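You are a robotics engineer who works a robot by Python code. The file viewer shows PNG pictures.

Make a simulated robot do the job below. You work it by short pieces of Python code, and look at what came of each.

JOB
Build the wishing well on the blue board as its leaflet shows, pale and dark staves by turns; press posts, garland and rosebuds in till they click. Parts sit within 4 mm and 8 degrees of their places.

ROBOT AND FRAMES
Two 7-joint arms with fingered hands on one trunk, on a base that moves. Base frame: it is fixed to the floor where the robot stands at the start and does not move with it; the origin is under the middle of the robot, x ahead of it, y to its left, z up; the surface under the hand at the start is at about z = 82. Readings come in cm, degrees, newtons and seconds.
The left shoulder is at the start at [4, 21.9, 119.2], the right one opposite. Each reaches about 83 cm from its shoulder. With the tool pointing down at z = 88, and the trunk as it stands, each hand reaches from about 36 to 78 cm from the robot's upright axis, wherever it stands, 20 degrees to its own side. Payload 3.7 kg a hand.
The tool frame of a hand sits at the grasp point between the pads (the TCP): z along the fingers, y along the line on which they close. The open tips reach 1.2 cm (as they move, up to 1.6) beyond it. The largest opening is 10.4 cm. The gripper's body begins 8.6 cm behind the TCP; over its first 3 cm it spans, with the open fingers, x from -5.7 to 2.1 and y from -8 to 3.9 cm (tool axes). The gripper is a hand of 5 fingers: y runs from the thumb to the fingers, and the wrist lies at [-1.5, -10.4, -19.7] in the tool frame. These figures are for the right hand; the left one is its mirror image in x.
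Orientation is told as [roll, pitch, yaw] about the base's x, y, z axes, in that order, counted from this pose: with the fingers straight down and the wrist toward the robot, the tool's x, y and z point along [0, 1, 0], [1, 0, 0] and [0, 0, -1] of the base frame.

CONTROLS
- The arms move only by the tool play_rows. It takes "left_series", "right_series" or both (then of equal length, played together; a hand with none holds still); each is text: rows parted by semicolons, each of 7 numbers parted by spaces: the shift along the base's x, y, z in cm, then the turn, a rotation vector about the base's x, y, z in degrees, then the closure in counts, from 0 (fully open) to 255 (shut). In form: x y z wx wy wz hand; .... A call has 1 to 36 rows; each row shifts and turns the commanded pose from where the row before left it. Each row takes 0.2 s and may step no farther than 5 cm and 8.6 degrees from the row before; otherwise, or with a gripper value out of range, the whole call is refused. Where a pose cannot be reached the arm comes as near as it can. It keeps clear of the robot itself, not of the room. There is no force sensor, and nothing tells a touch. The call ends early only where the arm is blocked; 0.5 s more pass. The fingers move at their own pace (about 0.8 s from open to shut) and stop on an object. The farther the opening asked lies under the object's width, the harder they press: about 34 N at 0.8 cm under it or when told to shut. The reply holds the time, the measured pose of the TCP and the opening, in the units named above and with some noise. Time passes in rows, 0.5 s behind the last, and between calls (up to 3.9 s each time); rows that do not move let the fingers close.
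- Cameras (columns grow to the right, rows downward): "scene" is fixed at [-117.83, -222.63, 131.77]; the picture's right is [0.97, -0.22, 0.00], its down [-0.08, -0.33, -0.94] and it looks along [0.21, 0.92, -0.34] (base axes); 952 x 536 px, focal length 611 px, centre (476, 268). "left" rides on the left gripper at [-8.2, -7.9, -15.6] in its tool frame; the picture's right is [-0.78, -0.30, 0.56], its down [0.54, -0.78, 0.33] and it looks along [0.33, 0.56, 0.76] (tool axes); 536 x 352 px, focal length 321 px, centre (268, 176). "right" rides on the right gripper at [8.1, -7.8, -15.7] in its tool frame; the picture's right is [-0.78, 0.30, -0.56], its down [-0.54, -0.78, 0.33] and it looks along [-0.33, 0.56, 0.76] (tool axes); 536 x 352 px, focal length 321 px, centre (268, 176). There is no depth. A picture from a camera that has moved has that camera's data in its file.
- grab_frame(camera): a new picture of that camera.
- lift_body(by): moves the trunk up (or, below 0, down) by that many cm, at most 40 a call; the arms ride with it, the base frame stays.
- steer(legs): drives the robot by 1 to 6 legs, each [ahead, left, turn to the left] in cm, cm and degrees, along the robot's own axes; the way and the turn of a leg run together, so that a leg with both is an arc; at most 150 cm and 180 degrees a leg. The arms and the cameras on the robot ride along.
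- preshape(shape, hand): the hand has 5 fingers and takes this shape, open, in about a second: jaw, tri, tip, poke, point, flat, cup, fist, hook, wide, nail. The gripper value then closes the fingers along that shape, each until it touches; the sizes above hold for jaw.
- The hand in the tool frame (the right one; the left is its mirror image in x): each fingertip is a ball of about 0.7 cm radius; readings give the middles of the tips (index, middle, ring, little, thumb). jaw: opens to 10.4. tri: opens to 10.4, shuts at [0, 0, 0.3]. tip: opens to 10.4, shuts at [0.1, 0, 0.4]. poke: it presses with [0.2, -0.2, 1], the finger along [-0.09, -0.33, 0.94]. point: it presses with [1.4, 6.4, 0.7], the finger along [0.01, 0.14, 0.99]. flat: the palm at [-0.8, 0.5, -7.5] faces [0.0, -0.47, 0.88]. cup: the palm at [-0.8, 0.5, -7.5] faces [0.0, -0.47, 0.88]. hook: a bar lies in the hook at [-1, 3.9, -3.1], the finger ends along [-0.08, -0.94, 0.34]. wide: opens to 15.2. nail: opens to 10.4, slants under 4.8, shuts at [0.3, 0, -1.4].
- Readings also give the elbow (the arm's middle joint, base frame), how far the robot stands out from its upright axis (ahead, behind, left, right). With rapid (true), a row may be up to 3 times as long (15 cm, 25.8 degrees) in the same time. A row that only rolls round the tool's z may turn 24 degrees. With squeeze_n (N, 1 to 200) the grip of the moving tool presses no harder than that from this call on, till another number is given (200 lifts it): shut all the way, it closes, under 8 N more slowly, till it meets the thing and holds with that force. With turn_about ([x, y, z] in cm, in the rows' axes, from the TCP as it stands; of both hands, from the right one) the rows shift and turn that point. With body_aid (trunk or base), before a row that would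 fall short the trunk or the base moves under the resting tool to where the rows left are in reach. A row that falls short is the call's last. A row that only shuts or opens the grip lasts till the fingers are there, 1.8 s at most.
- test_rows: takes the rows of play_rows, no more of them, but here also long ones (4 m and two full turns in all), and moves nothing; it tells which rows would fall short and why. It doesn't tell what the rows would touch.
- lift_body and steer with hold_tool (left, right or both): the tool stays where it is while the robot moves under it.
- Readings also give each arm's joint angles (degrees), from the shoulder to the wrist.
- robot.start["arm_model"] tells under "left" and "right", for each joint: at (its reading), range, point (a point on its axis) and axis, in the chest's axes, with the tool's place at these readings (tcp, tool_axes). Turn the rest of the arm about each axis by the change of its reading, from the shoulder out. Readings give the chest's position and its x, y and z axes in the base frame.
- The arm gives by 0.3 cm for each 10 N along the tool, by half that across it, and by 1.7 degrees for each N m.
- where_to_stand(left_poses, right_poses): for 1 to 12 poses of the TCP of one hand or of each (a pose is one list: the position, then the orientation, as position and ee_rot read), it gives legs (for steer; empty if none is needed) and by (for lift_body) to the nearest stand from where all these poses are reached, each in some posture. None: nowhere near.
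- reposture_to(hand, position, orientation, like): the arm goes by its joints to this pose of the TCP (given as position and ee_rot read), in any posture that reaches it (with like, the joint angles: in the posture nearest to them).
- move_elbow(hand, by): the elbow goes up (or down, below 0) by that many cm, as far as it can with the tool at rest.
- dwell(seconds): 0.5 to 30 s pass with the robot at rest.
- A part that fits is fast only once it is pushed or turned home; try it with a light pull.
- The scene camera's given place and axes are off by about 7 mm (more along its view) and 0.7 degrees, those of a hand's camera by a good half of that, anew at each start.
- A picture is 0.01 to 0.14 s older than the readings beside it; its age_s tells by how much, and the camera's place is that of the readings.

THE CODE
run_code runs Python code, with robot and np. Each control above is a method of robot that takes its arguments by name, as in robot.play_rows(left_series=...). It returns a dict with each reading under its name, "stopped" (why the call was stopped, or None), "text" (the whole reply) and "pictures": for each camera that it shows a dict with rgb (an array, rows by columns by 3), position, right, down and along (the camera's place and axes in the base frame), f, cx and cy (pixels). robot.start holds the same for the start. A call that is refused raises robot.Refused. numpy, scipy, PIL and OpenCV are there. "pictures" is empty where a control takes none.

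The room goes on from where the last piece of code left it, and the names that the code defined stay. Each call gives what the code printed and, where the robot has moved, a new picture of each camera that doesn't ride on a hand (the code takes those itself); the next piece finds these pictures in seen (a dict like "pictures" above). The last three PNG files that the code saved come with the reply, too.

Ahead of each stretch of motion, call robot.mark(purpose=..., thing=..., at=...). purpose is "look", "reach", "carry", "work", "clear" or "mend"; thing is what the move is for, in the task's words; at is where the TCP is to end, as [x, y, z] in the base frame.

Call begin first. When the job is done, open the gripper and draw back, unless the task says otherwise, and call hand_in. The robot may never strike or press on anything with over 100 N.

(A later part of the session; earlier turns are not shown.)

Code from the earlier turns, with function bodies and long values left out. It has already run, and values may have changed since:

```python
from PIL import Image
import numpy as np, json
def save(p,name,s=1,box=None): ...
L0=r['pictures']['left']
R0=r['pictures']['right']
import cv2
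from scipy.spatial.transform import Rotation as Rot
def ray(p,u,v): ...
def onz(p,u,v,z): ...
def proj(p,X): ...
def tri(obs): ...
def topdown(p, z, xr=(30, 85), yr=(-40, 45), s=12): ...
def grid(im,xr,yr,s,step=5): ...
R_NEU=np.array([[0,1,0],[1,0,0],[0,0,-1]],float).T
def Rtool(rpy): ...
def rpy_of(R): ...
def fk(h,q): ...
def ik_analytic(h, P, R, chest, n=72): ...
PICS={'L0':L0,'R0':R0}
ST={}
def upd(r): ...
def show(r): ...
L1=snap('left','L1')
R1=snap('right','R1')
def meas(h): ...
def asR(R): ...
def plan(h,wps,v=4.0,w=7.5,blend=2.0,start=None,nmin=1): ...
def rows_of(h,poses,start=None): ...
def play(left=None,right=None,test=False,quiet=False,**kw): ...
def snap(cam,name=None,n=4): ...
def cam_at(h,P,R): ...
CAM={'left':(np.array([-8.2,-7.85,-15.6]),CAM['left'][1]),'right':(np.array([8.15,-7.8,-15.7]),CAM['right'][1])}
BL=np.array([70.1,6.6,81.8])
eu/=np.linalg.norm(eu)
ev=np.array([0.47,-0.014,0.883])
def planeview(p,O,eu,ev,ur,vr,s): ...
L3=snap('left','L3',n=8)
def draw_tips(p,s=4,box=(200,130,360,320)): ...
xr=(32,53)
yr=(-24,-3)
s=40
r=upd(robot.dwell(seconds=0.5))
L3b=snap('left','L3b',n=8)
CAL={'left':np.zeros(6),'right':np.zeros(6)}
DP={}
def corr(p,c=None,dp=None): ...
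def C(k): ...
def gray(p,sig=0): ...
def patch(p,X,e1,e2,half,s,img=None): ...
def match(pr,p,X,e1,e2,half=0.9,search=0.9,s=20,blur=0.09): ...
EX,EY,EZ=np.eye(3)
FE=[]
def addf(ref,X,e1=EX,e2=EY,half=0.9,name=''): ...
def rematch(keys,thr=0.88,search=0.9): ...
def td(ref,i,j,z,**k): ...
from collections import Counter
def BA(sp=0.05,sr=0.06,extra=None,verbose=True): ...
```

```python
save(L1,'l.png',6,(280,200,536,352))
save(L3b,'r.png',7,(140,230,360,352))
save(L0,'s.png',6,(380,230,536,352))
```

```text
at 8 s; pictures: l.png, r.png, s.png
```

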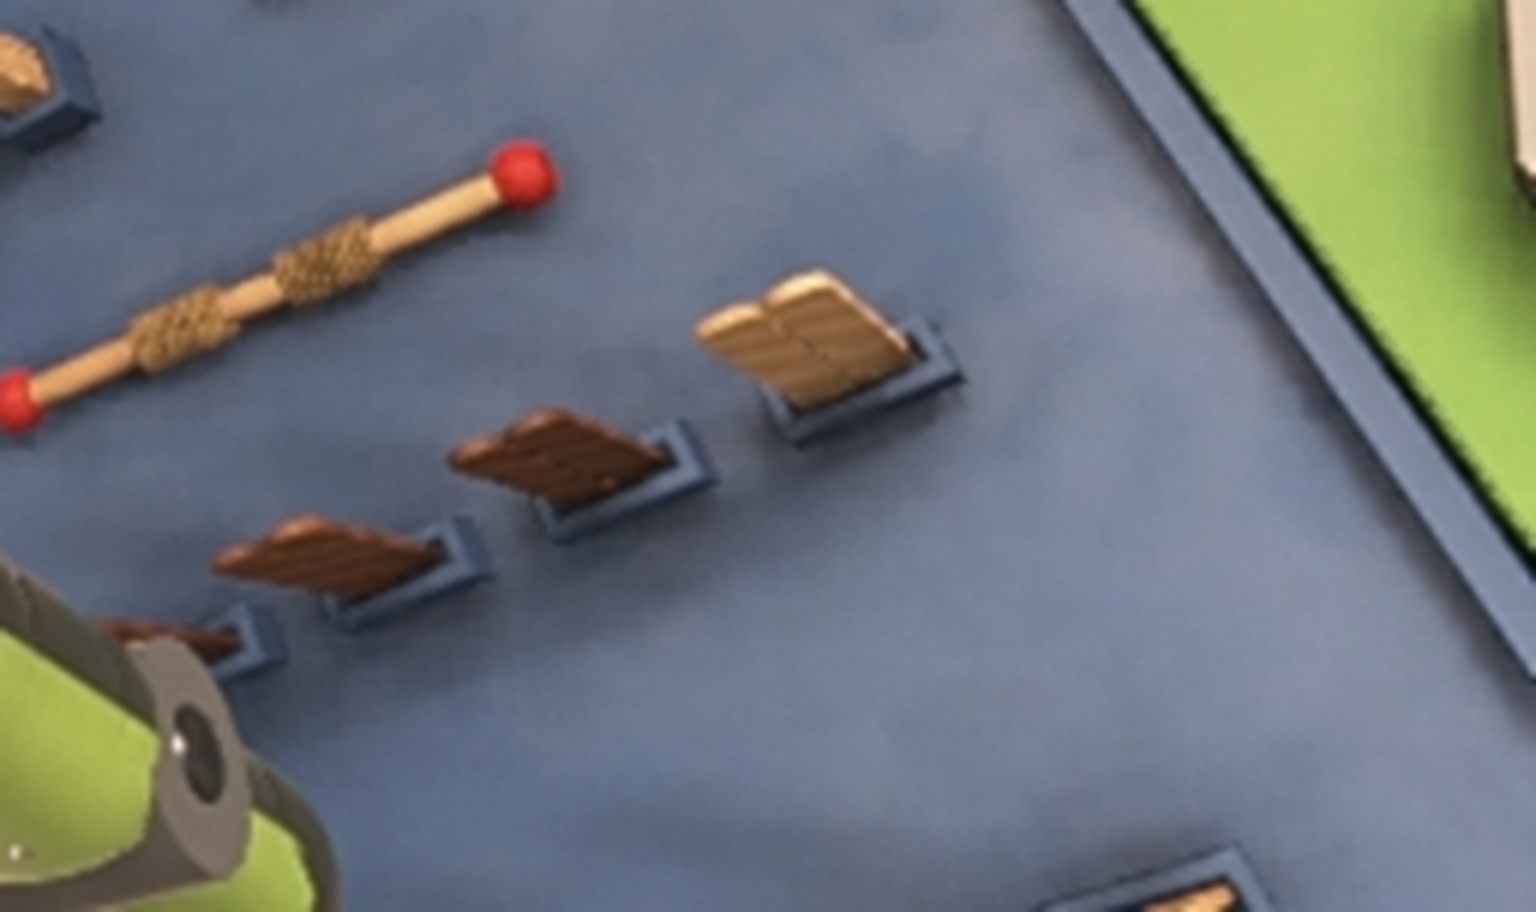

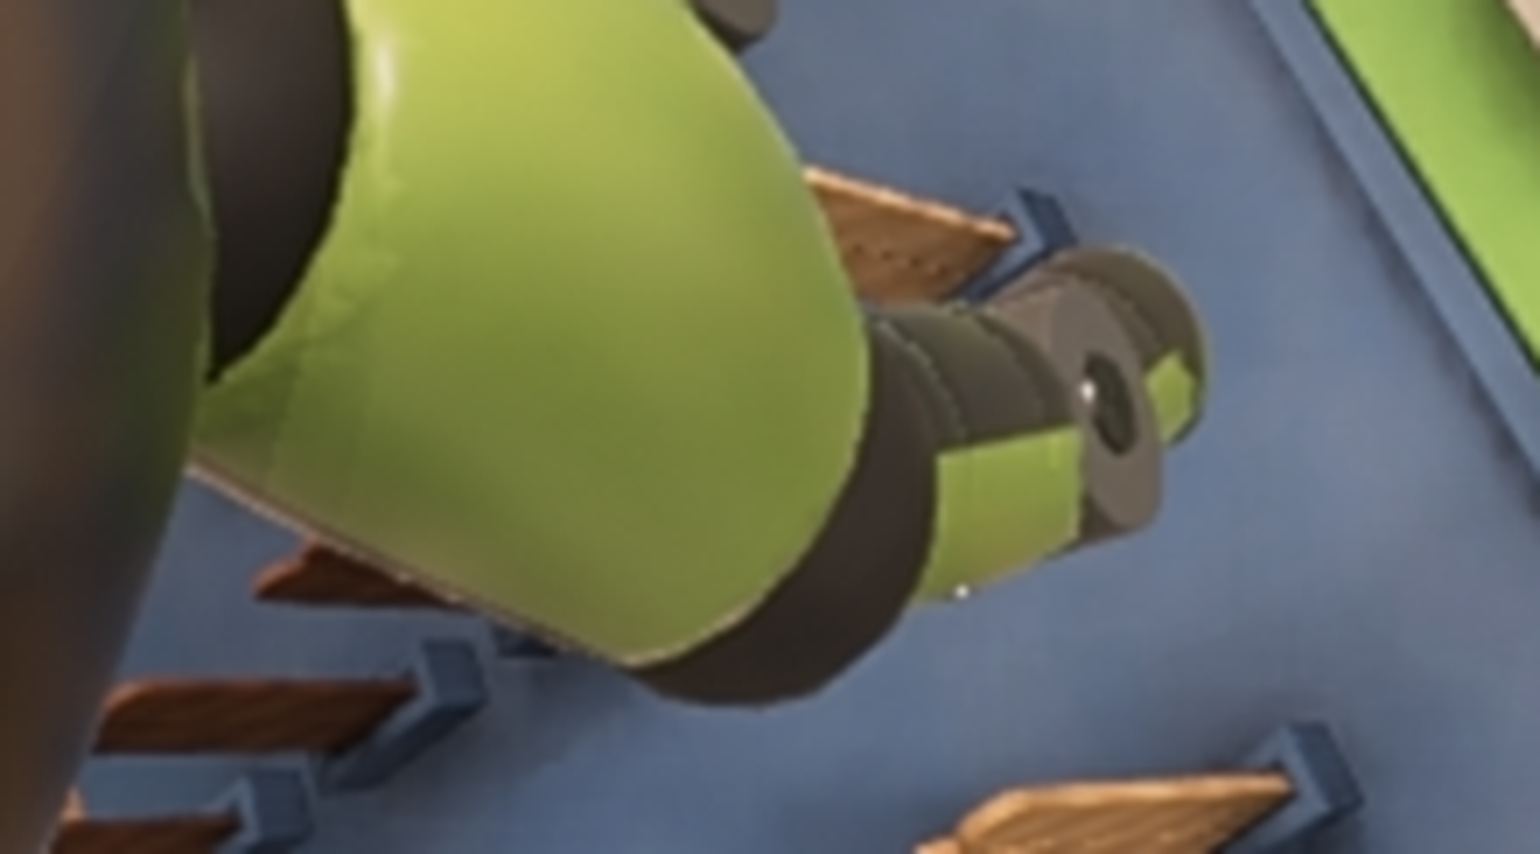

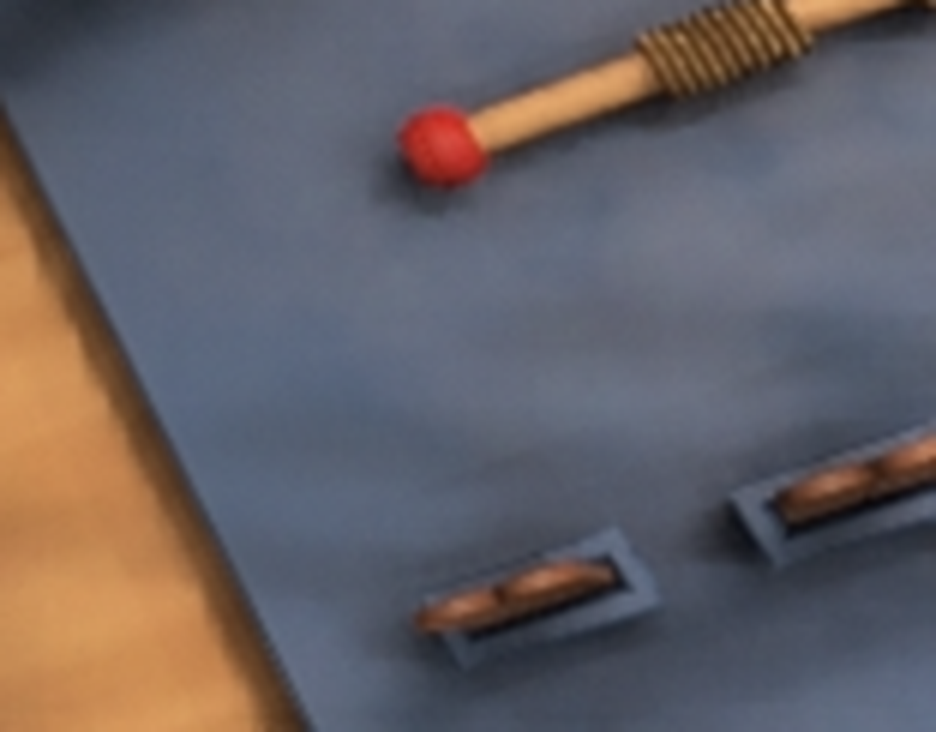

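```python
def px(x,y,s,box): return (box[0]+x/s,box[1]+y/s)
b1=(280,200);b3=(140,230)
print('holder far right top',tri([(C('L1'),*px(922,318,6,b1)),(C('L3b'),*px(1020,188,7,b3))]))
print('holder near right top',tri([(C('L1'),*px(946,366,6,b1)),(C('L3b'),*px(1046,240,7,b3))]))
print('holder near right bottom',tri([(C('L1'),*px(965,378,6,b1)),(C('L3b'),*px(1078,242,7,b3))]))
print('holder3 far right top',tri([(C('L1'),*px(452,517,6,b1)),(C('L3b'),*px(418,641,7,b3))]))
print('holder front far right top',tri([(C('L1'),*px(1238,843,6,b1)),(C('L3b'),*px(1291,722,7,b3))]))
for z in (88,89,89.5,90): print(z,onz(C('L1'),*px(762,304,6,b1),z),onz(C('L1'),*px(505,432,6,b1),z))
print(onz(C('L1'),*px(853,372,6,b1),83.6),onz(C('L1'),*px(612,478,6,b1),83.6),onz(C('L1'),*px(385,570,6,b1),83.6))
```

```text
holder far right top (array([45.79456592,  0.51673382, 83.50392114]), [array([ 0.1, -0.5]), array([-0. ,  0.5])])
holder near right top (array([45.01622445,  0.63203456, 83.29438274]), [array([ 0. , -0.3]), array([-0. ,  0.2])])
holder near right bottom (array([44.88349583,  0.48261141, 82.69887391]), [array([ 0.1, -0.9]), array([-0. ,  0.9])])
holder3 far right top (array([44.01092641,  7.48401755, 90.19378345]), [array([ 0.1, 11.3]), array([  0.2, -11.2])])
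holder front far right top (array([37.84757849,  0.79349613, 83.54449903]), [array([0. , 0.1]), array([-0. , -0.1])])
88 [46.03191148  2.06529232 88.        ] [46.04232284  6.38792312 88.        ]
89 [45.80527071  1.94692178 89.        ] [45.81534176  6.12826064 89.        ]
89.5 [45.69195033  1.88773651 89.5       ] [45.70185122  5.9984294  89.5       ]
90 [45.57862994  1.82855123 90.        ] [45.58836068  5.86859816 90.        ]
[45.45886419  1.89802172 83.6       ] [45.59634734  6.21204498 83.6       ] [45.85635619 10.61996392 83.6       ]
at 8 s; pictures: none, as the robot has not moved
```

```python
YAW=-2.2
robot.mark(purpose='reach',thing='first pale stave',at=[45.45,1.85,89.3])
play(left=plan('left',[([45.45,1.85,92.5],[0,0,YAW],200)]))
L4=snap('left','L4',n=8);save(L4,'l.png',2.5);save(L4,'r.png',7,(230,170,400,330))
print(ST['left_fingertips'])
```

```text
t 9.8 rows 4
left [45.43  1.85 92.52] [0.2, 0.0, -2.1] err [-0.02  0.    0.02] [ 0.2 -0.   0.1] open 2.3 q [32.8, 23.9, -21.8, 109.5, 21.4, -95.0, 25.5] elb [14.41, 16.46, 95.48]
[[-0.04, 1.91, 0.35], [0.93, -0.44, -4.68], [2.5, -0.71, -5.55], [3.69, -0.75, -6.19], [0.06, -1.79, 0.22]]
at 10 s; pictures: scene, l.png, r.png
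```

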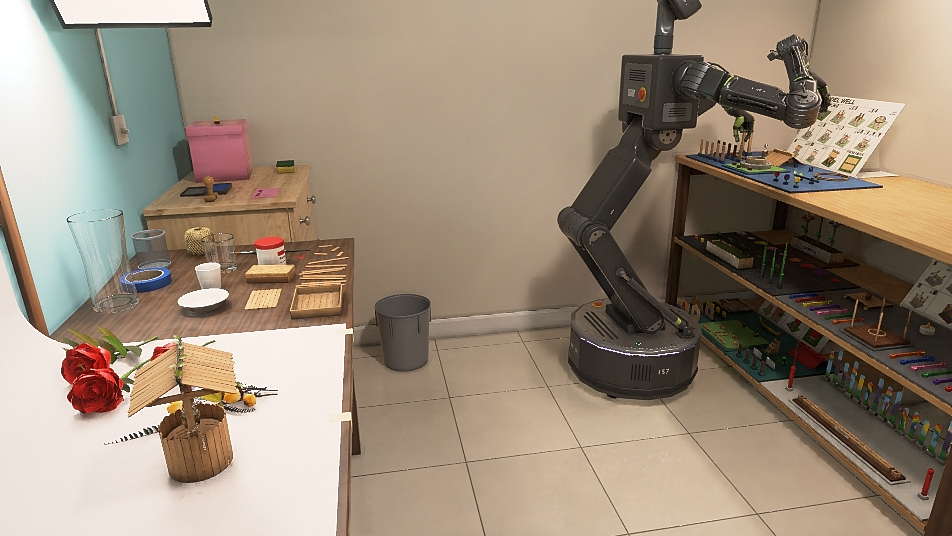

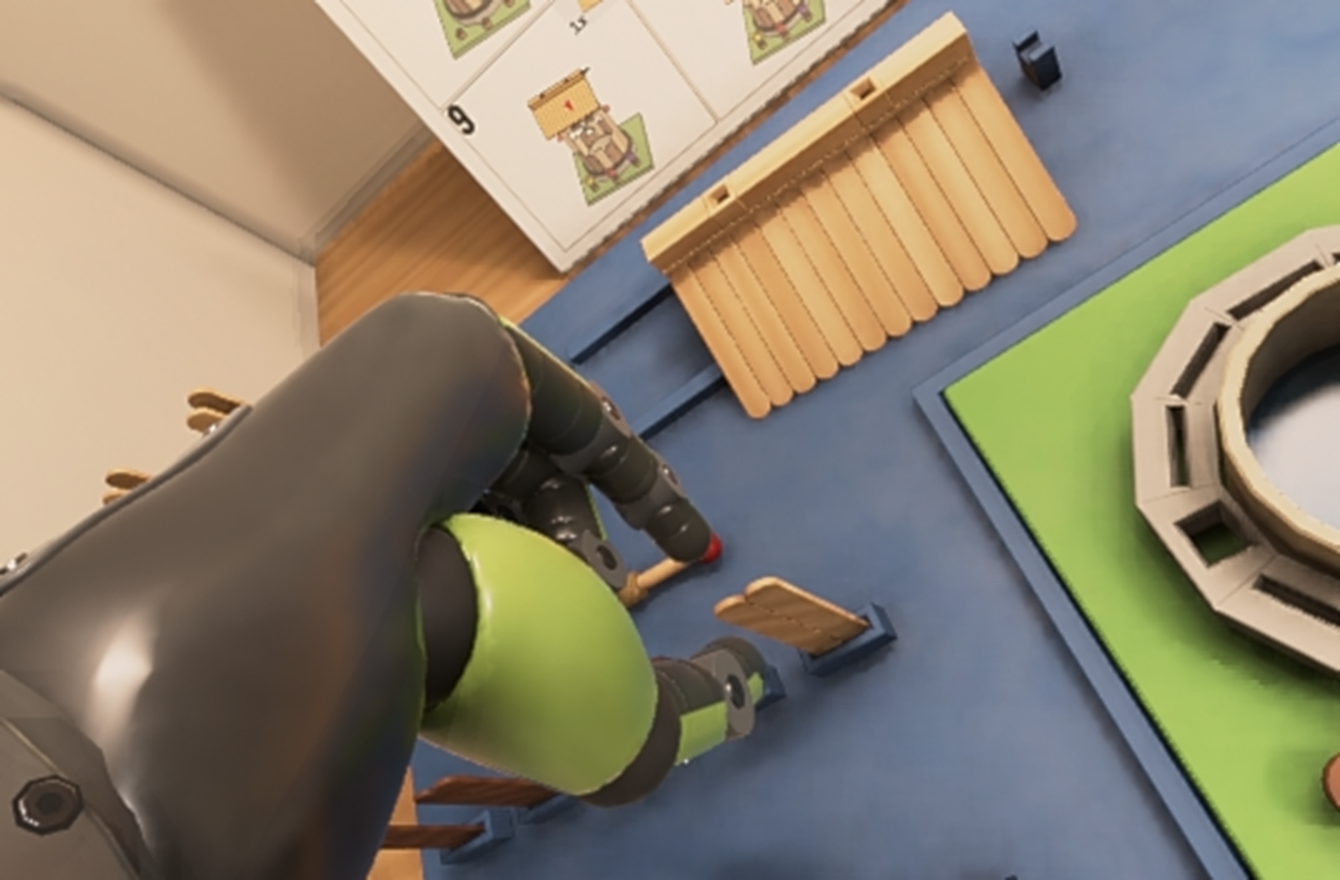

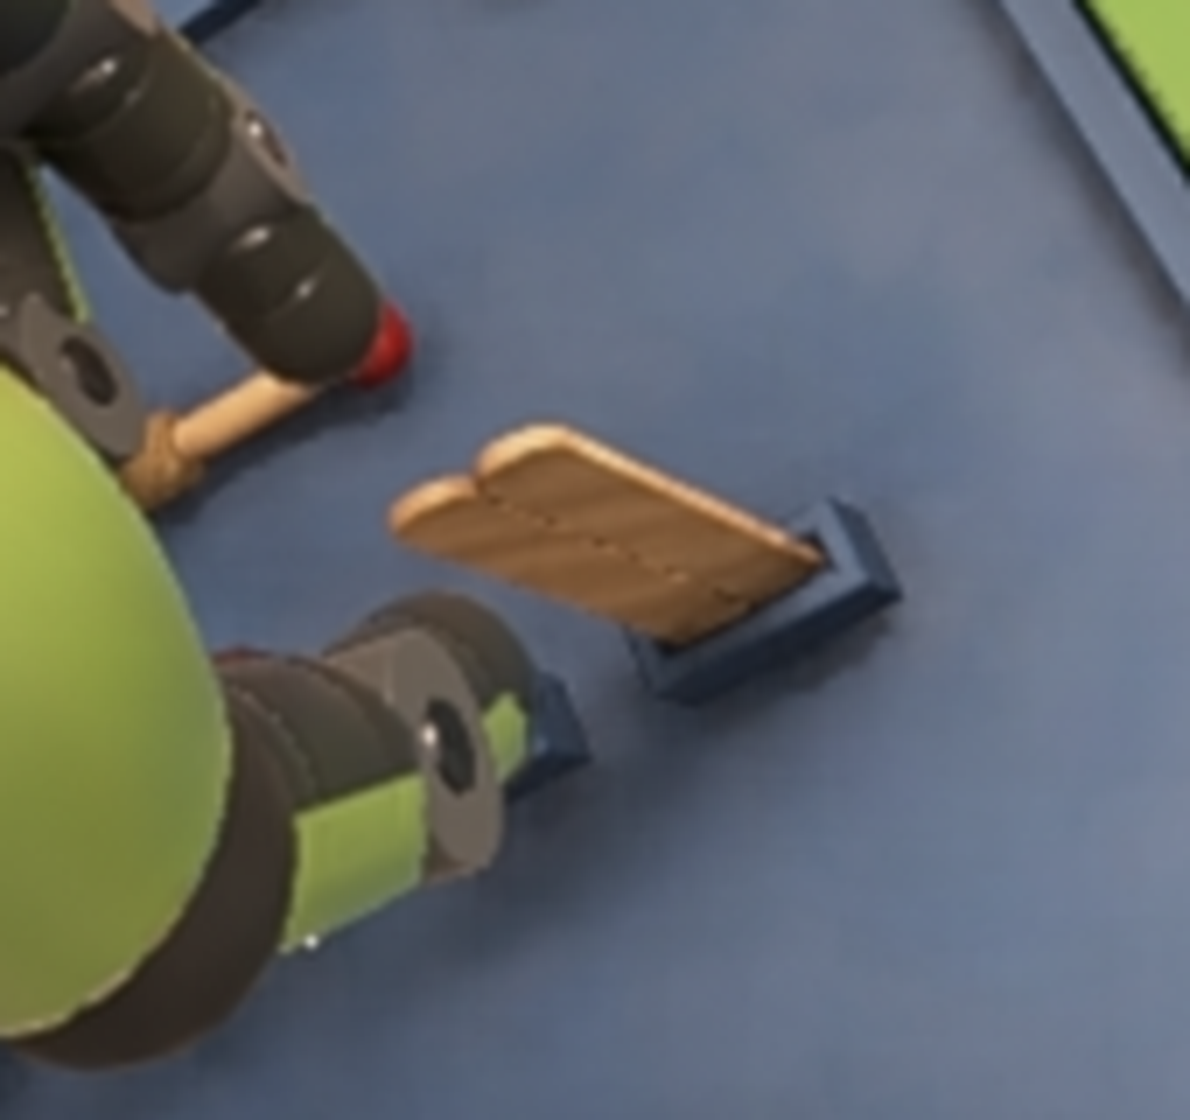

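```python
rematch(['L4'],search=0.6);BA()
b4=(230,170)
def tipres(k,obs,cal=None):
    p=PICS[k];P,R=p['tcp']
    # tool pose from the camera's nominal mount
    out=[]
    for i,uv in obs:
        q=dict(position=CAM[p['cam']][0],right=CAM[p['cam']][1][:,0],down=CAM[p['cam']][1][:,1],along=CAM[p['cam']][1][:,2],f=321.2,cx=268,cy=176,cam=p['cam'])
        out.append(proj(corr(q,cal),p['tips'][i])-uv)
    return np.array(out)
CAM['left']=(np.array([-8.2,-7.8,-15.58]),np.array([[-0.7762,0.5345,0.3343],[-0.2955,-0.7770,0.5558],[0.5568,0.3328,0.7610]]))
for k in('L4',):
    p=PICS[k];P,R=p['tcp'];print(k,(R.T@(p['position']-P)).round(2),(R.T@np.array([p['right'],p['down'],p['along']]).T).round(4).ravel())
print(tipres('L4',[(0,px(303,303,7,b4)),(4,px(437,692,7,b4))]))
print(tipres('L3b',[(0,px(357,372,5,(200,130))),(4,px(497,742,5,(200,130)))]))
print('notch',tri([(C('L1'),*px(764,306,6,b1)),(C('L4'),*px(474,478,7,b4))]))
print('top R',tri([(C('L1'),*px(797,277,6,b1)),(C('L4'),*px(515,437,7,b4))]))
print('holder far right top',tri([(C('L1'),*px(922,318,6,b1)),(C('L3b'),*px(1020,188,7,b3)),(C('L4'),*px(829,497,7,b4))]))
print('holder near left top',tri([(C('L1'),*px(786,430,6,b1)),(C('L4'),*px(655,688,7,b4))]))
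print('holder near right bottom',tri([(C('L1'),*px(965,378,6,b1)),(C('L3b'),*px(1078,242,7,b3)),(C('L4'),*px(903,596,7,b4))]))
for f in FE:
    if f['name']!='leaf' and len(f['obs'])>2: print(f['name'],f['X'].round(2),list(f['obs']))
```

```text
median px 0.034466918165946936 
cal [-0.46 -0.    0.02  0.01  0.04  0.23 -0.07  0.11 -0.19  0.28 -0.13  0.08] 
sd [0.2  0.15 0.12 0.18 0.15 0.11 0.2  0.2  0.14 0.17 0.18 0.12]
L0 2 [-0.05  0.01 -0.04  0.02  0.07 -0.02]
L1 29 [-0.03 -0.05  0.05 -0.03 -0.01 -0.01]
L2 38 [-0.02 -0.05 -0.01 -0.03  0.02 -0.03]
L3 75 [ 0.02  0.01  0.04  0.05 -0.11 -0.03]
L3b 74 [ 0.04 -0.    0.   -0.06  0.03  0.02]
L4 19 [ 0.05  0.08 -0.04  0.05  0.02  0.03]
R0 68 [-0.    0.03 -0.01  0.04  0.01  0.02]
R1 10 [-0.   -0.03  0.01 -0.03 -0.02 -0.01]
L4 [ -8.25  -7.89 -15.53] [-0.7765  0.5339  0.3346 -0.2958 -0.7777  0.5546  0.5563  0.3317  0.7619]
[[-3.31931511 -3.6171157 ]
 [-5.27133103 -4.15417314]]
[[-3.21898414 -3.53216898]
 [-5.48977382 -0.56957893]]
notch (array([45.60519802,  1.75222771, 89.85285801]), [array([ 0., -0.]), array([-0.,  0.])])
top R (array([45.72263362,  1.17936685, 89.90583428]), [array([-0. ,  0.2]), array([ 0. , -0.3])])
holder far right top (array([45.81495032,  0.40578734, 83.63567531]), [array([-0. , -0.7]), array([-0.2,  0.3]), array([0.3, 0.5])])
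holder near left top (array([45.04714723,  3.22029187, 83.67115481]), [array([0. , 0.8]), array([ 0., -1.])])
holder near right bottom (array([44.83817423,  0.38317593, 82.81140661]), [array([ 0.3, -0.4]), array([0.2, 1.4]), array([-0.4, -1.2])])
green [50.71 -5.08 83.61] ['L3', 'L1', 'L3b', 'R0', 'L4']
green [ 49.88 -21.33  83.85] ['L3', 'L3b', 'R0', 'R1']
ring [ 47.89 -11.62  85.33] ['L3', 'L3b', 'R0', 'L4']
ring [ 47.74 -14.67  85.41] ['L3', 'L3b', 'R0']
ring [ 46.16 -17.18  85.39] ['L3', 'L3b', 'R0']
ring [ 43.43 -18.51  85.47] ['L3', 'L3b', 'R0']
ring [ 40.61 -18.37  85.49] ['L3', 'L3b', 'R0']
ring [ 37.95 -16.78  85.69] ['L3', 'L3b', 'R0']
ring [ 36.52 -14.07  85.5 ] ['L3', 'L3b', 'R0']
ring [40.94 -7.24 85.46] ['L3', 'L3b', 'L4']
ring [43.92 -7.36 85.37] ['L3', 'L3b', 'L4']
ring [46.46 -8.95 85.39] ['L3', 'L3b', 'R0', 'L4']
ring [ 42.03 -17.49  85.53] ['L3', 'L3b', 'R0']
ring [ 37.63 -13.88  85.56] ['L3', 'L3b', 'R0']
ring [ 38.78 -16.13  85.57] ['L3', 'L3b', 'R0']
rh [60.44 -2.9  87.67] ['L1', 'R0', 'L4']
rh [59.79 -8.93 87.67] ['L1', 'L3', 'L3b', 'R0', 'L4']
eave [ 53.48 -11.22  83.  ] ['L1', 'L3', 'L3b', 'R0', 'L4']
eave [54.01 -5.55 82.92] ['L1', 'L3', 'L3b', 'R0', 'L4']
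at 10 s; pictures: none, as the robot has not moved
```

```python
CH=[-6.8,-17.8,119.2]
WC=np.array([42.2,-12.9])
def Rg(yaw,roll=0,pitch=0): return Rot.from_euler('z',yaw,degrees=True).as_matrix()@Rot.from_euler('y',pitch,degrees=True).as_matrix()@Rot.from_euler('x',roll,degrees=True).as_matrix()@R_NEU
def slotxy(az,r=4.7): return WC+r*np.array([np.cos(np.radians(az+YAW)),np.sin(np.radians(az+YAW))])
for az,yaw in[(0,0),(180,0),(-60,-60),(120,-60),(60,60),(240,60),(30,30),(210,30),(60,-120),(240,-120)]:
  for roll in(0,-15,-25):
    o=ik_analytic('left',list(slotxy(az))+[94],Rg(yaw+YAW,roll),CH)
    print(az,yaw,roll,o and round(o[0]),o and [(int(s),int(E[1]),int(E[2]),j) for s,E,j in o[1][:5]])
print(Rg(0,-20)@np.array([1.5,-10.4,-19.7]))
```

```text
0 0 0 43 [(0, -3, 95, 95), (15, 2, 95, 96), (30, 7, 98, 95), (45, 11, 101, 92), (60, 14, 105, 87)]
0 0 -15 42 [(0, -1, 94, 91), (15, 5, 94, 89), (30, 10, 97, 85), (45, 14, 100, 80), (60, 18, 105, 74)]
0 0 -25 41 [(0, 1, 93, 87), (15, 7, 94, 83), (30, 12, 96, 78), (45, 16, 99, 71), (60, 20, 104, 64)]
180 0 0 34 [(0, -2, 91, 105), (15, 3, 92, 107), (30, 9, 95, 106), (45, 13, 98, 103), (60, 16, 104, 98)]
180 0 -15 33 [(0, 0, 90, 100), (15, 6, 91, 98), (30, 12, 94, 95), (45, 17, 98, 90), (60, 21, 103, 83)]
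180 0 -25 32 [(0, 2, 90, 95), (15, 8, 90, 91), (30, 14, 93, 86), (45, 19, 97, 79), (60, 23, 102, 71)]
-60 -60 0 46 [(0, -1, 96, 99), (15, 4, 97, 93), (30, 8, 99, 86), (45, 12, 102, 77), (60, 15, 106, 68)]
-60 -60 -15 50 [(0, 0, 98, 101), (15, 4, 99, 95), (30, 9, 100, 87), (45, 12, 103, 79), (60, 15, 107, 70)]
-60 -60 -25 52 [(0, 1, 99, 102), (15, 5, 100, 96), (30, 8, 102, 89), (45, 11, 104, 81), (60, 14, 107, 73)]
120 -60 0 40 [(0, 3, 93, 109), (15, 9, 94, 101), (30, 14, 96, 92), (45, 19, 100, 82), (60, 23, 105, 71)]
120 -60 -15 45 [(0, 4, 95, 112), (15, 9, 96, 104), (30, 14, 98, 95), (45, 19, 101, 84), (60, 22, 105, 74)]
120 -60 -25 47 [(0, 5, 96, 113), (15, 9, 97, 105), (30, 14, 99, 96), (45, 18, 102, 87), (60, 21, 106, 77)]
60 60 0 46 [(0, -6, 97, 115), (15, -1, 97, 121), (30, 3, 99, 124), (45, 6, 102, 124), (60, 9, 106, 121)]
60 60 -15 42 [(0, -4, 94, 107), (15, 1, 94, 113), (30, 6, 97, 117), (45, 9, 100, 117), (60, 12, 105, 114)]
60 60 -25 39 [(0, -3, 92, 100), (15, 3, 93, 106), (30, 7, 95, 110), (45, 11, 99, 111), (60, 14, 103, 109)]
240 60 0 47 [(0, -10, 97, 121), (15, -6, 97, 127), (30, -2, 99, 131), (45, 1, 102, 130), (60, 3, 106, 127)]
240 60 -15 42 [(0, -8, 94, 114), (15, -4, 94, 120), (30, 0, 97, 124), (45, 4, 100, 125), (60, 6, 105, 122)]
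240 60 -25 39 [(0, -6, 92, 107), (15, -2, 93, 114), (30, 2, 95, 119), (45, 6, 99, 120), (60, 8, 103, 118)]
30 30 0 44 [(0, -5, 95, 103), (15, 0, 96, 107), (30, 5, 98, 109), (45, 9, 101, 108), (60, 11, 106, 104)]
30 30 -15 40 [(0, -2, 93, 96), (15, 3, 94, 98), (30, 8, 96, 99), (45, 13, 100, 97), (60, 16, 104, 93)]
30 30 -25 38 [(0, -1, 92, 89), (15, 5, 92, 91), (30, 11, 95, 90), (45, 15, 98, 88), (60, 18, 103, 84)]
210 30 0 39 [(0, -6, 93, 112), (15, -2, 94, 118), (30, 3, 96, 121), (45, 6, 100, 120), (60, 9, 105, 117)]
210 30 -15 35 [(0, -4, 91, 104), (15, 2, 92, 109), (30, 7, 94, 110), (45, 11, 98, 110), (60, 13, 103, 106)]
210 30 -25 32 [(0, -2, 90, 97), (15, 4, 91, 100), (30, 9, 93, 101), (45, 13, 97, 100), (60, 16, 102, 97)]
60 -120 0 55 [(0, 2, 103, 123), (15, 5, 104, 118), (30, 8, 105, 112), (45, 11, 107, 105), (60, 13, 110, 98)]
60 -120 -15 60 [(0, 0, 109, 122), (15, 2, 110, 119), (30, 3, 110, 117), (45, 5, 111, 113), (60, 6, 113, 110)]
60 -120 -25 [] []
240 -120 0 52 [(0, -2, 100, 122), (15, 2, 101, 116), (30, 6, 102, 108), (45, 9, 105, 100), (60, 11, 108, 92)]
240 -120 -15 56 [(0, -4, 104, 125), (15, -1, 105, 120), (30, 2, 106, 115), (45, 4, 108, 109), (60, 6, 110, 103)]
240 -120 -25 60 [(0, -5, 108, 123), (15, -3, 109, 121), (30, -2, 109, 118), (45, 0, 110, 115), (60, 1, 112, 111)]
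[-10.4          8.14733575  17.99891441]
at 10 s; pictures: none, as the robot has not moved
```

```python
pl=plan('left',[([45.55,1.8,89.3],None,200)],v=2,blend=1)
pl+=[[pl[-1][0],pl[-1][1],255]]
play(left=pl,squeeze_n=10)
print(ST['left_fingertips'])
L5=snap('left','L5',n=8);save(L5,'r.png',7,(230,170,400,330))
```

```text
t 12.2 rows 4
left [45.55  1.74 89.28] [0.2, 0.0, -2.1] err [-0.   -0.06 -0.02] [ 0.2 -0.   0.1] open 0.01 q [29.5, 23.8, -22.7, 107.6, 19.6, -90.0, 25.5] elb [12.79, 16.52, 94.5]
[[-0.15, 0.44, 0.38], [0.92, -0.39, -4.8], [2.5, -0.69, -5.61], [3.69, -0.75, -6.19], [-0.04, -0.91, 0.27]]
at 12 s; pictures: scene, r.png
```

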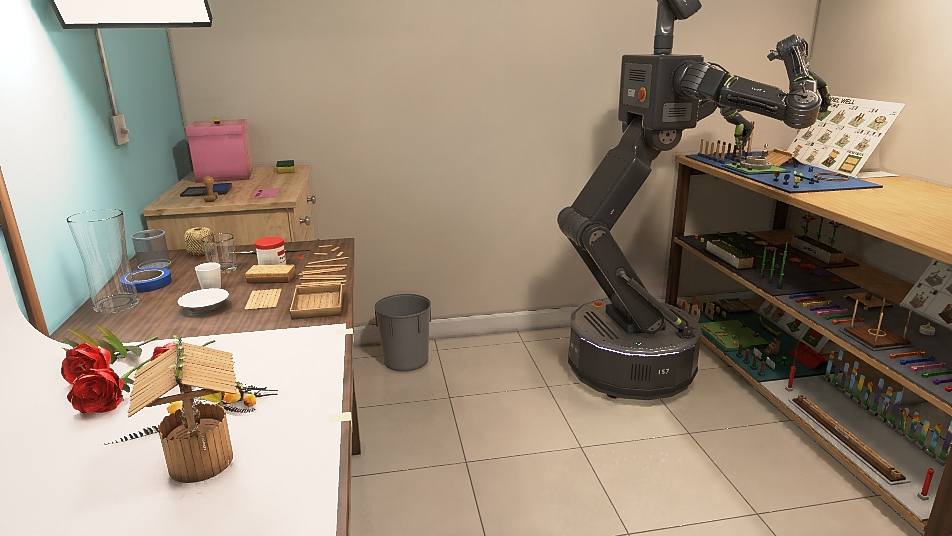

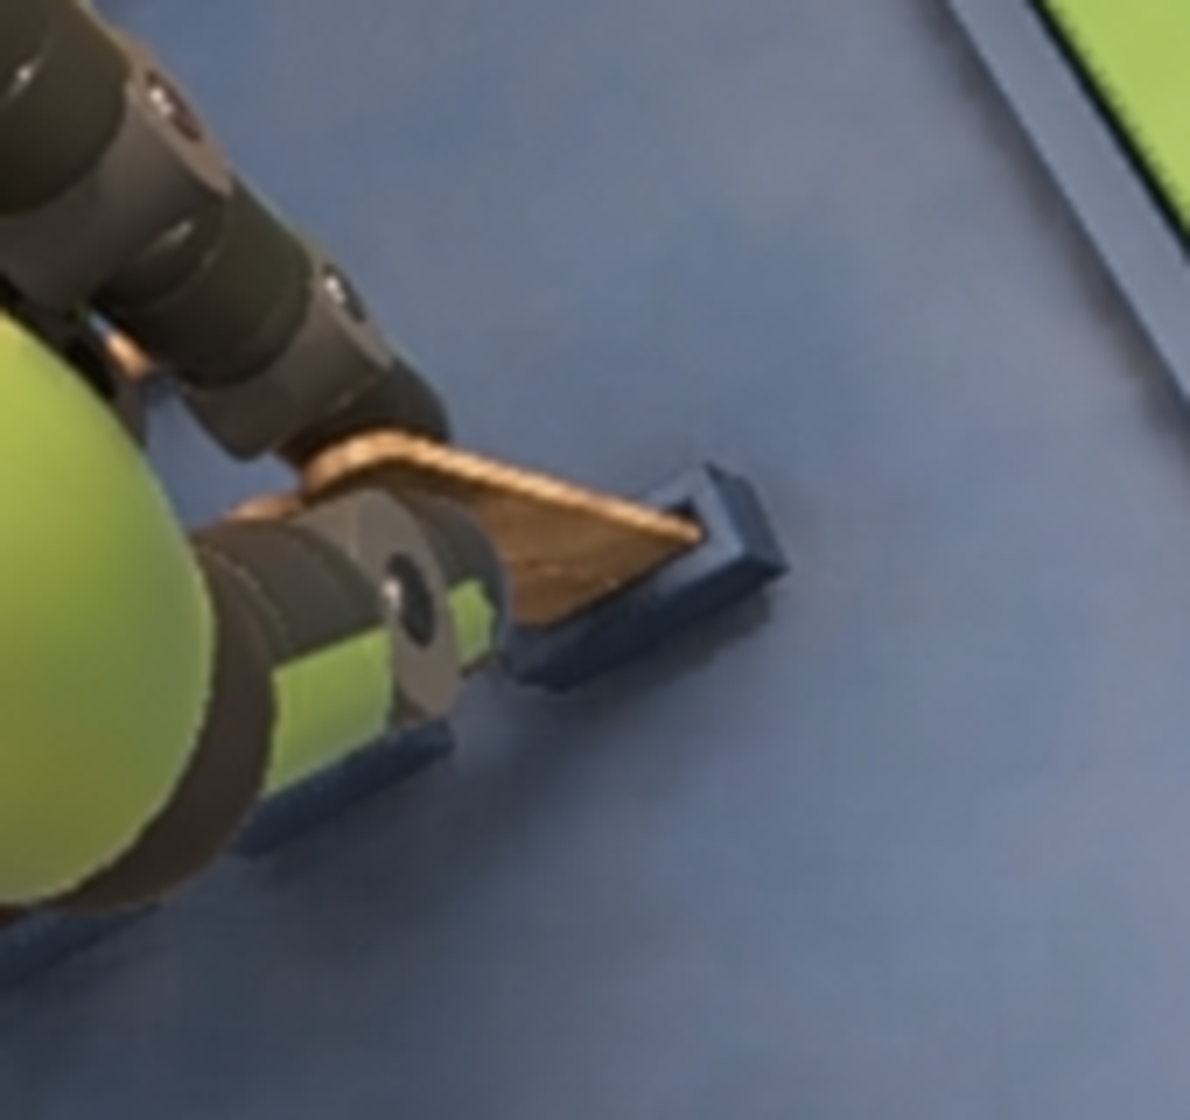

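```python
s0=slotxy(0);print(s0)
robot.mark(purpose='carry',thing='first pale stave',at=[s0[0],s0[1],90.5])
pl=plan('left',[([45.55,1.8,91.3],None,255,1.5),([45.8,0.5,94.6],None,255,3),([s0[0]+0.2,s0[1],94.6],None,255)],blend=1.5)
play(left=pl)
print(ST['left_fingertips'])
L6=snap('left','L6',n=8);save(L6,'l.png',2.5);save(L6,'r.png',7,(250,180,450,340))
```

```text
[ 46.89653571 -13.0804227 ]
t 14.5 rows 7
left [ 47.17 -12.89  94.5 ] [0.2, 0.0, -2.1] err [ 0.07  0.19 -0.1 ] [ 0.2 -0.   0.1] open 0.01 q [47.9, 10.6, -42.5, 98.7, 16.1, -98.5, 42.2] elb [21.59, 8.81, 99.02]
[[-0.18, 0.36, 0.38], [0.84, -0.15, -5.85], [2.45, -0.42, -6.63], [3.67, -0.6, -7.12], [-0.06, -0.83, 0.29]]
at 15 s; pictures: scene, l.png, r.png
```

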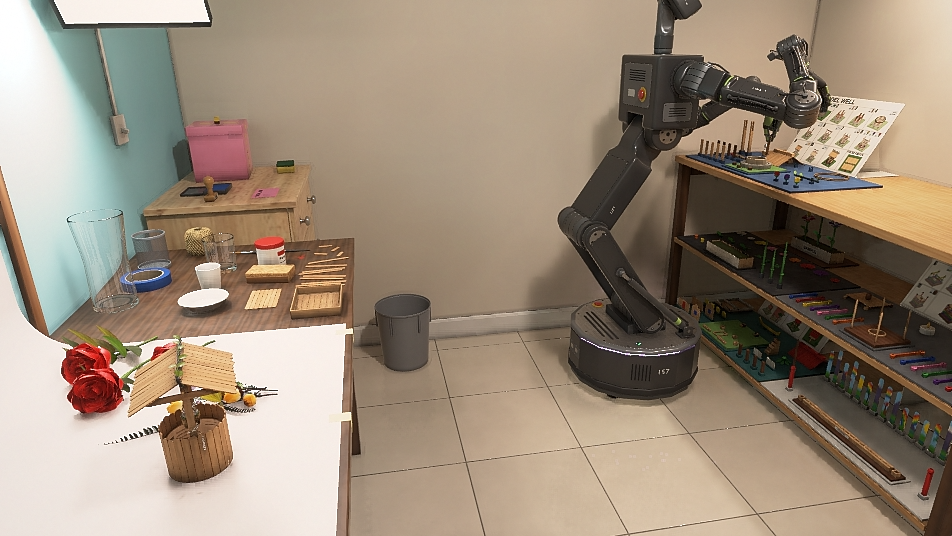

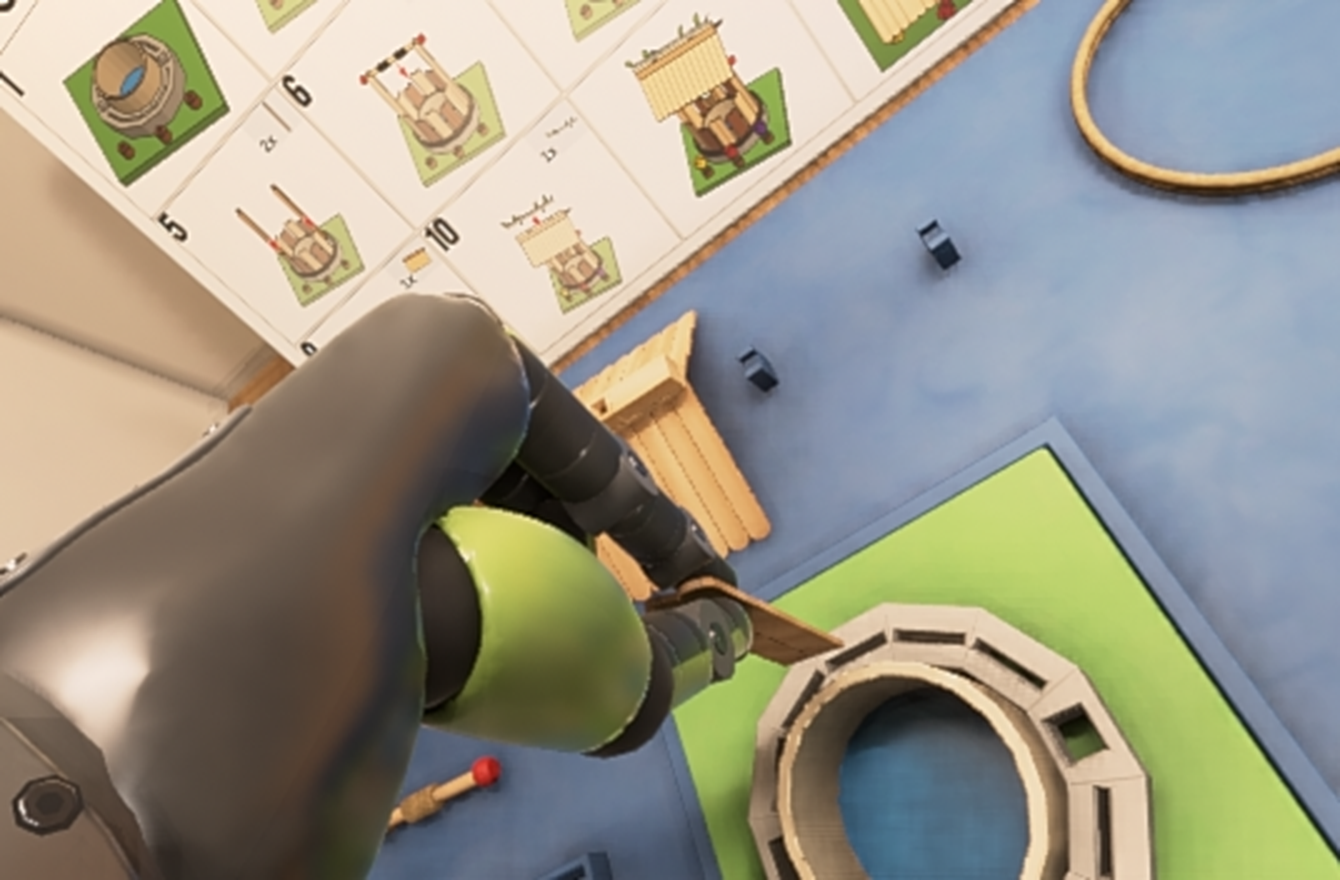

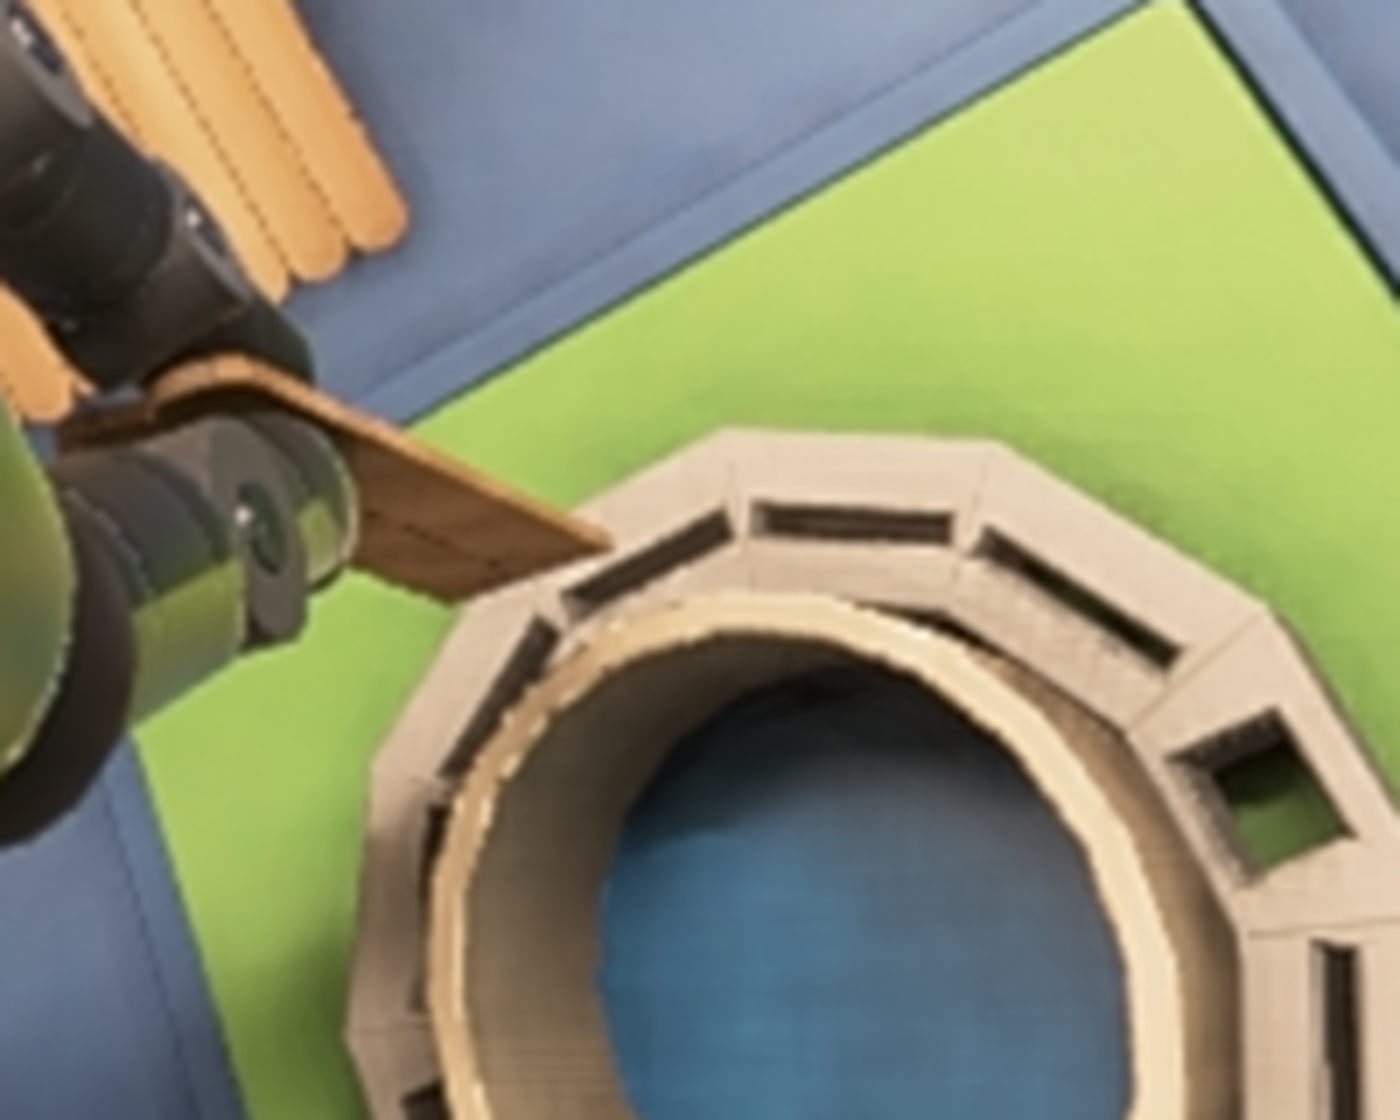

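```python
rematch(['L5','L6'],search=0.6)
def BA(sp=0.06,sr=0.07,verbose=False,level=('ring','green'),tips=None,its=8):
    from scipy.sparse import lil_matrix
    from scipy.optimize._numdiff import approx_derivative,group_columns
    fs=[f for f in FE if len([k for k in f['obs'] if k!='L3'])>1]
    keys=sorted({k for f in fs for k in f['obs']})
    idx={k:[i for i,f in enumerate(fs) if k in f['obs']] for k in keys}
    uvs={k:np.array([fs[i]['obs'][k] for i in idx[k]]) for k in keys}
    nk=len(keys);lv=[(j,i) for j,nm in enumerate(level) for i,f in enumerate(fs) if f['name']==nm];nl=len(level)
    o=12+6*nk+nl
    def res(x):
        cal={'left':x[:6],'right':x[6:12]};dp=x[12:12+6*nk].reshape(-1,6);zl=x[12+6*nk:o];X=x[o:].reshape(-1,3);out=[]
        for n,k in enumerate(keys):
            out.append(((proj(corr(PICS[k],cal[PICS[k]['cam']],dp[n]),X[idx[k]])-uvs[k])/0.3).ravel())
        out.append((dp/np.array([sp]*3+[sr]*3)).ravel());out.append(x[:12]/np.array(([0.4]*3+[0.4]*3)*2))
        out.append(np.array([(X[i,2]-zl[j])/0.02 for j,i in lv]))
        return np.concatenate(out)
    x0=np.concatenate([CAL['left'],CAL['right']]+[DP.get(k,np.zeros(6)) for k in keys]+[[np.median([fs[i]['X'][2] for jj,i in lv if jj==j]) for j in range(nl)]]+[f['X'] for f in fs])
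    m=len(res(x0));Sp=lil_matrix((m,len(x0)));r0=0
    for n,k in enumerate(keys):
        for i in idx[k]:
            Sp[r0:r0+2,:12]=1;Sp[r0:r0+2,12+6*n:18+6*n]=1;Sp[r0:r0+2,o+3*i:o+3+3*i]=1;r0+=2
    nobs=r0
    for j in range(6*nk): Sp[r0+j,12+j]=1
    r0+=6*nk;Sp[r0:r0+12,:12]=1;r0+=12
    for j,i in lv: Sp[r0,12+6*nk+j]=1;Sp[r0,o+3*i+2]=1;r0+=1
    Sp=Sp.tocsr();grp=group_columns(Sp);x=x0
    for it in range(its):
        r=res(x);J=approx_derivative(res,x,method='2-point',abs_step=1e-4,sparsity=(Sp,grp)).tocsr()
        w=np.ones(m);e=np.repeat(np.linalg.norm(r[:nobs].reshape(-1,2),axis=1),2);w[:nobs]=1/(1+(e/(1.5 if it>2 else 8))**2)
        H=(J.T@J.multiply(w[:,None])).toarray()+1e-2*np.eye(len(x));x=x-np.linalg.solve(H,J.T@(w*r))
    cov=np.linalg.inv(H);r=res(x)
    CAL['left'],CAL['right']=x[:6],x[6:12]
    for n,k in enumerate(keys): DP[k]=x[12+6*n:18+6*n]
    for i,f in enumerate(fs): f['X']=x[o+3*i:o+3+3*i]
    global ZL;ZL=dict(zip(level,x[12+6*nk:o]))
    print('median px %.2f'%(np.median(np.abs(r[:nobs]))*.3),'cal',x[:12].round(2),'\nsd',np.sqrt(np.diag(cov))[:12].round(2),'levels',x[12+6*nk:o].round(2))
    if verbose:
        for k in keys: print(k,len(idx[k]),DP[k].round(2))
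BA();rematch(['L0','L1','L2','L3b','L4','L5','L6','R0','R1'],search=0.4);BA(verbose=True)
print(tipres('L4',[(0,px(303,303,7,b4)),(4,px(437,692,7,b4))]))
xr=(35,50);yr=(-20.5,-5.5);s=60
save(grid(topdown(C('L3b'),ZL['ring'],xr,yr,s),xr,yr,s,1),'l.png')
save(grid(topdown(C('L6'),ZL['ring'],xr,yr,s),xr,yr,s,1),'r.png')
```

```text
median px 0.03 cal [-0.42 -0.02  0.02  0.12  0.03  0.26  0.03  0.15 -0.15  0.24 -0.1   0.12] 
sd [0.21 0.14 0.12 0.16 0.12 0.1  0.19 0.2  0.15 0.15 0.16 0.12] levels [85.36 83.63]
median px 0.03 cal [-0.4  -0.04  0.01  0.08  0.03  0.26  0.06  0.18 -0.14  0.24 -0.14  0.1 ] 
sd [0.21 0.14 0.12 0.16 0.12 0.1  0.19 0.2  0.15 0.15 0.16 0.12] levels [85.35 83.62]
L0 2 [-0.06 -0.   -0.04  0.01  0.07 -0.03]
L1 29 [-0.04 -0.05  0.07 -0.02 -0.01 -0.01]
L2 42 [-0.02 -0.07 -0.01 -0.04  0.02 -0.03]
L3 63 [ 0.    0.01  0.04  0.08 -0.12 -0.05]
L3b 62 [ 0.02  0.01 -0.   -0.06  0.03  0.01]
L4 19 [ 0.06  0.1  -0.05  0.04  0.02  0.02]
L5 14 [-0.03 -0.05 -0.01 -0.01  0.01 -0.01]
L6 61 [ 0.07  0.05  0.01 -0.   -0.03  0.04]
R0 71 [ 0.01  0.06 -0.    0.07 -0.    0.04]
R1 10 [-0.02 -0.06  0.01 -0.06 -0.   -0.04]
[[-4.26591792 -2.66411533]
 [-6.30907199 -3.15082429]]
at 15 s; pictures: l.png, r.png
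```

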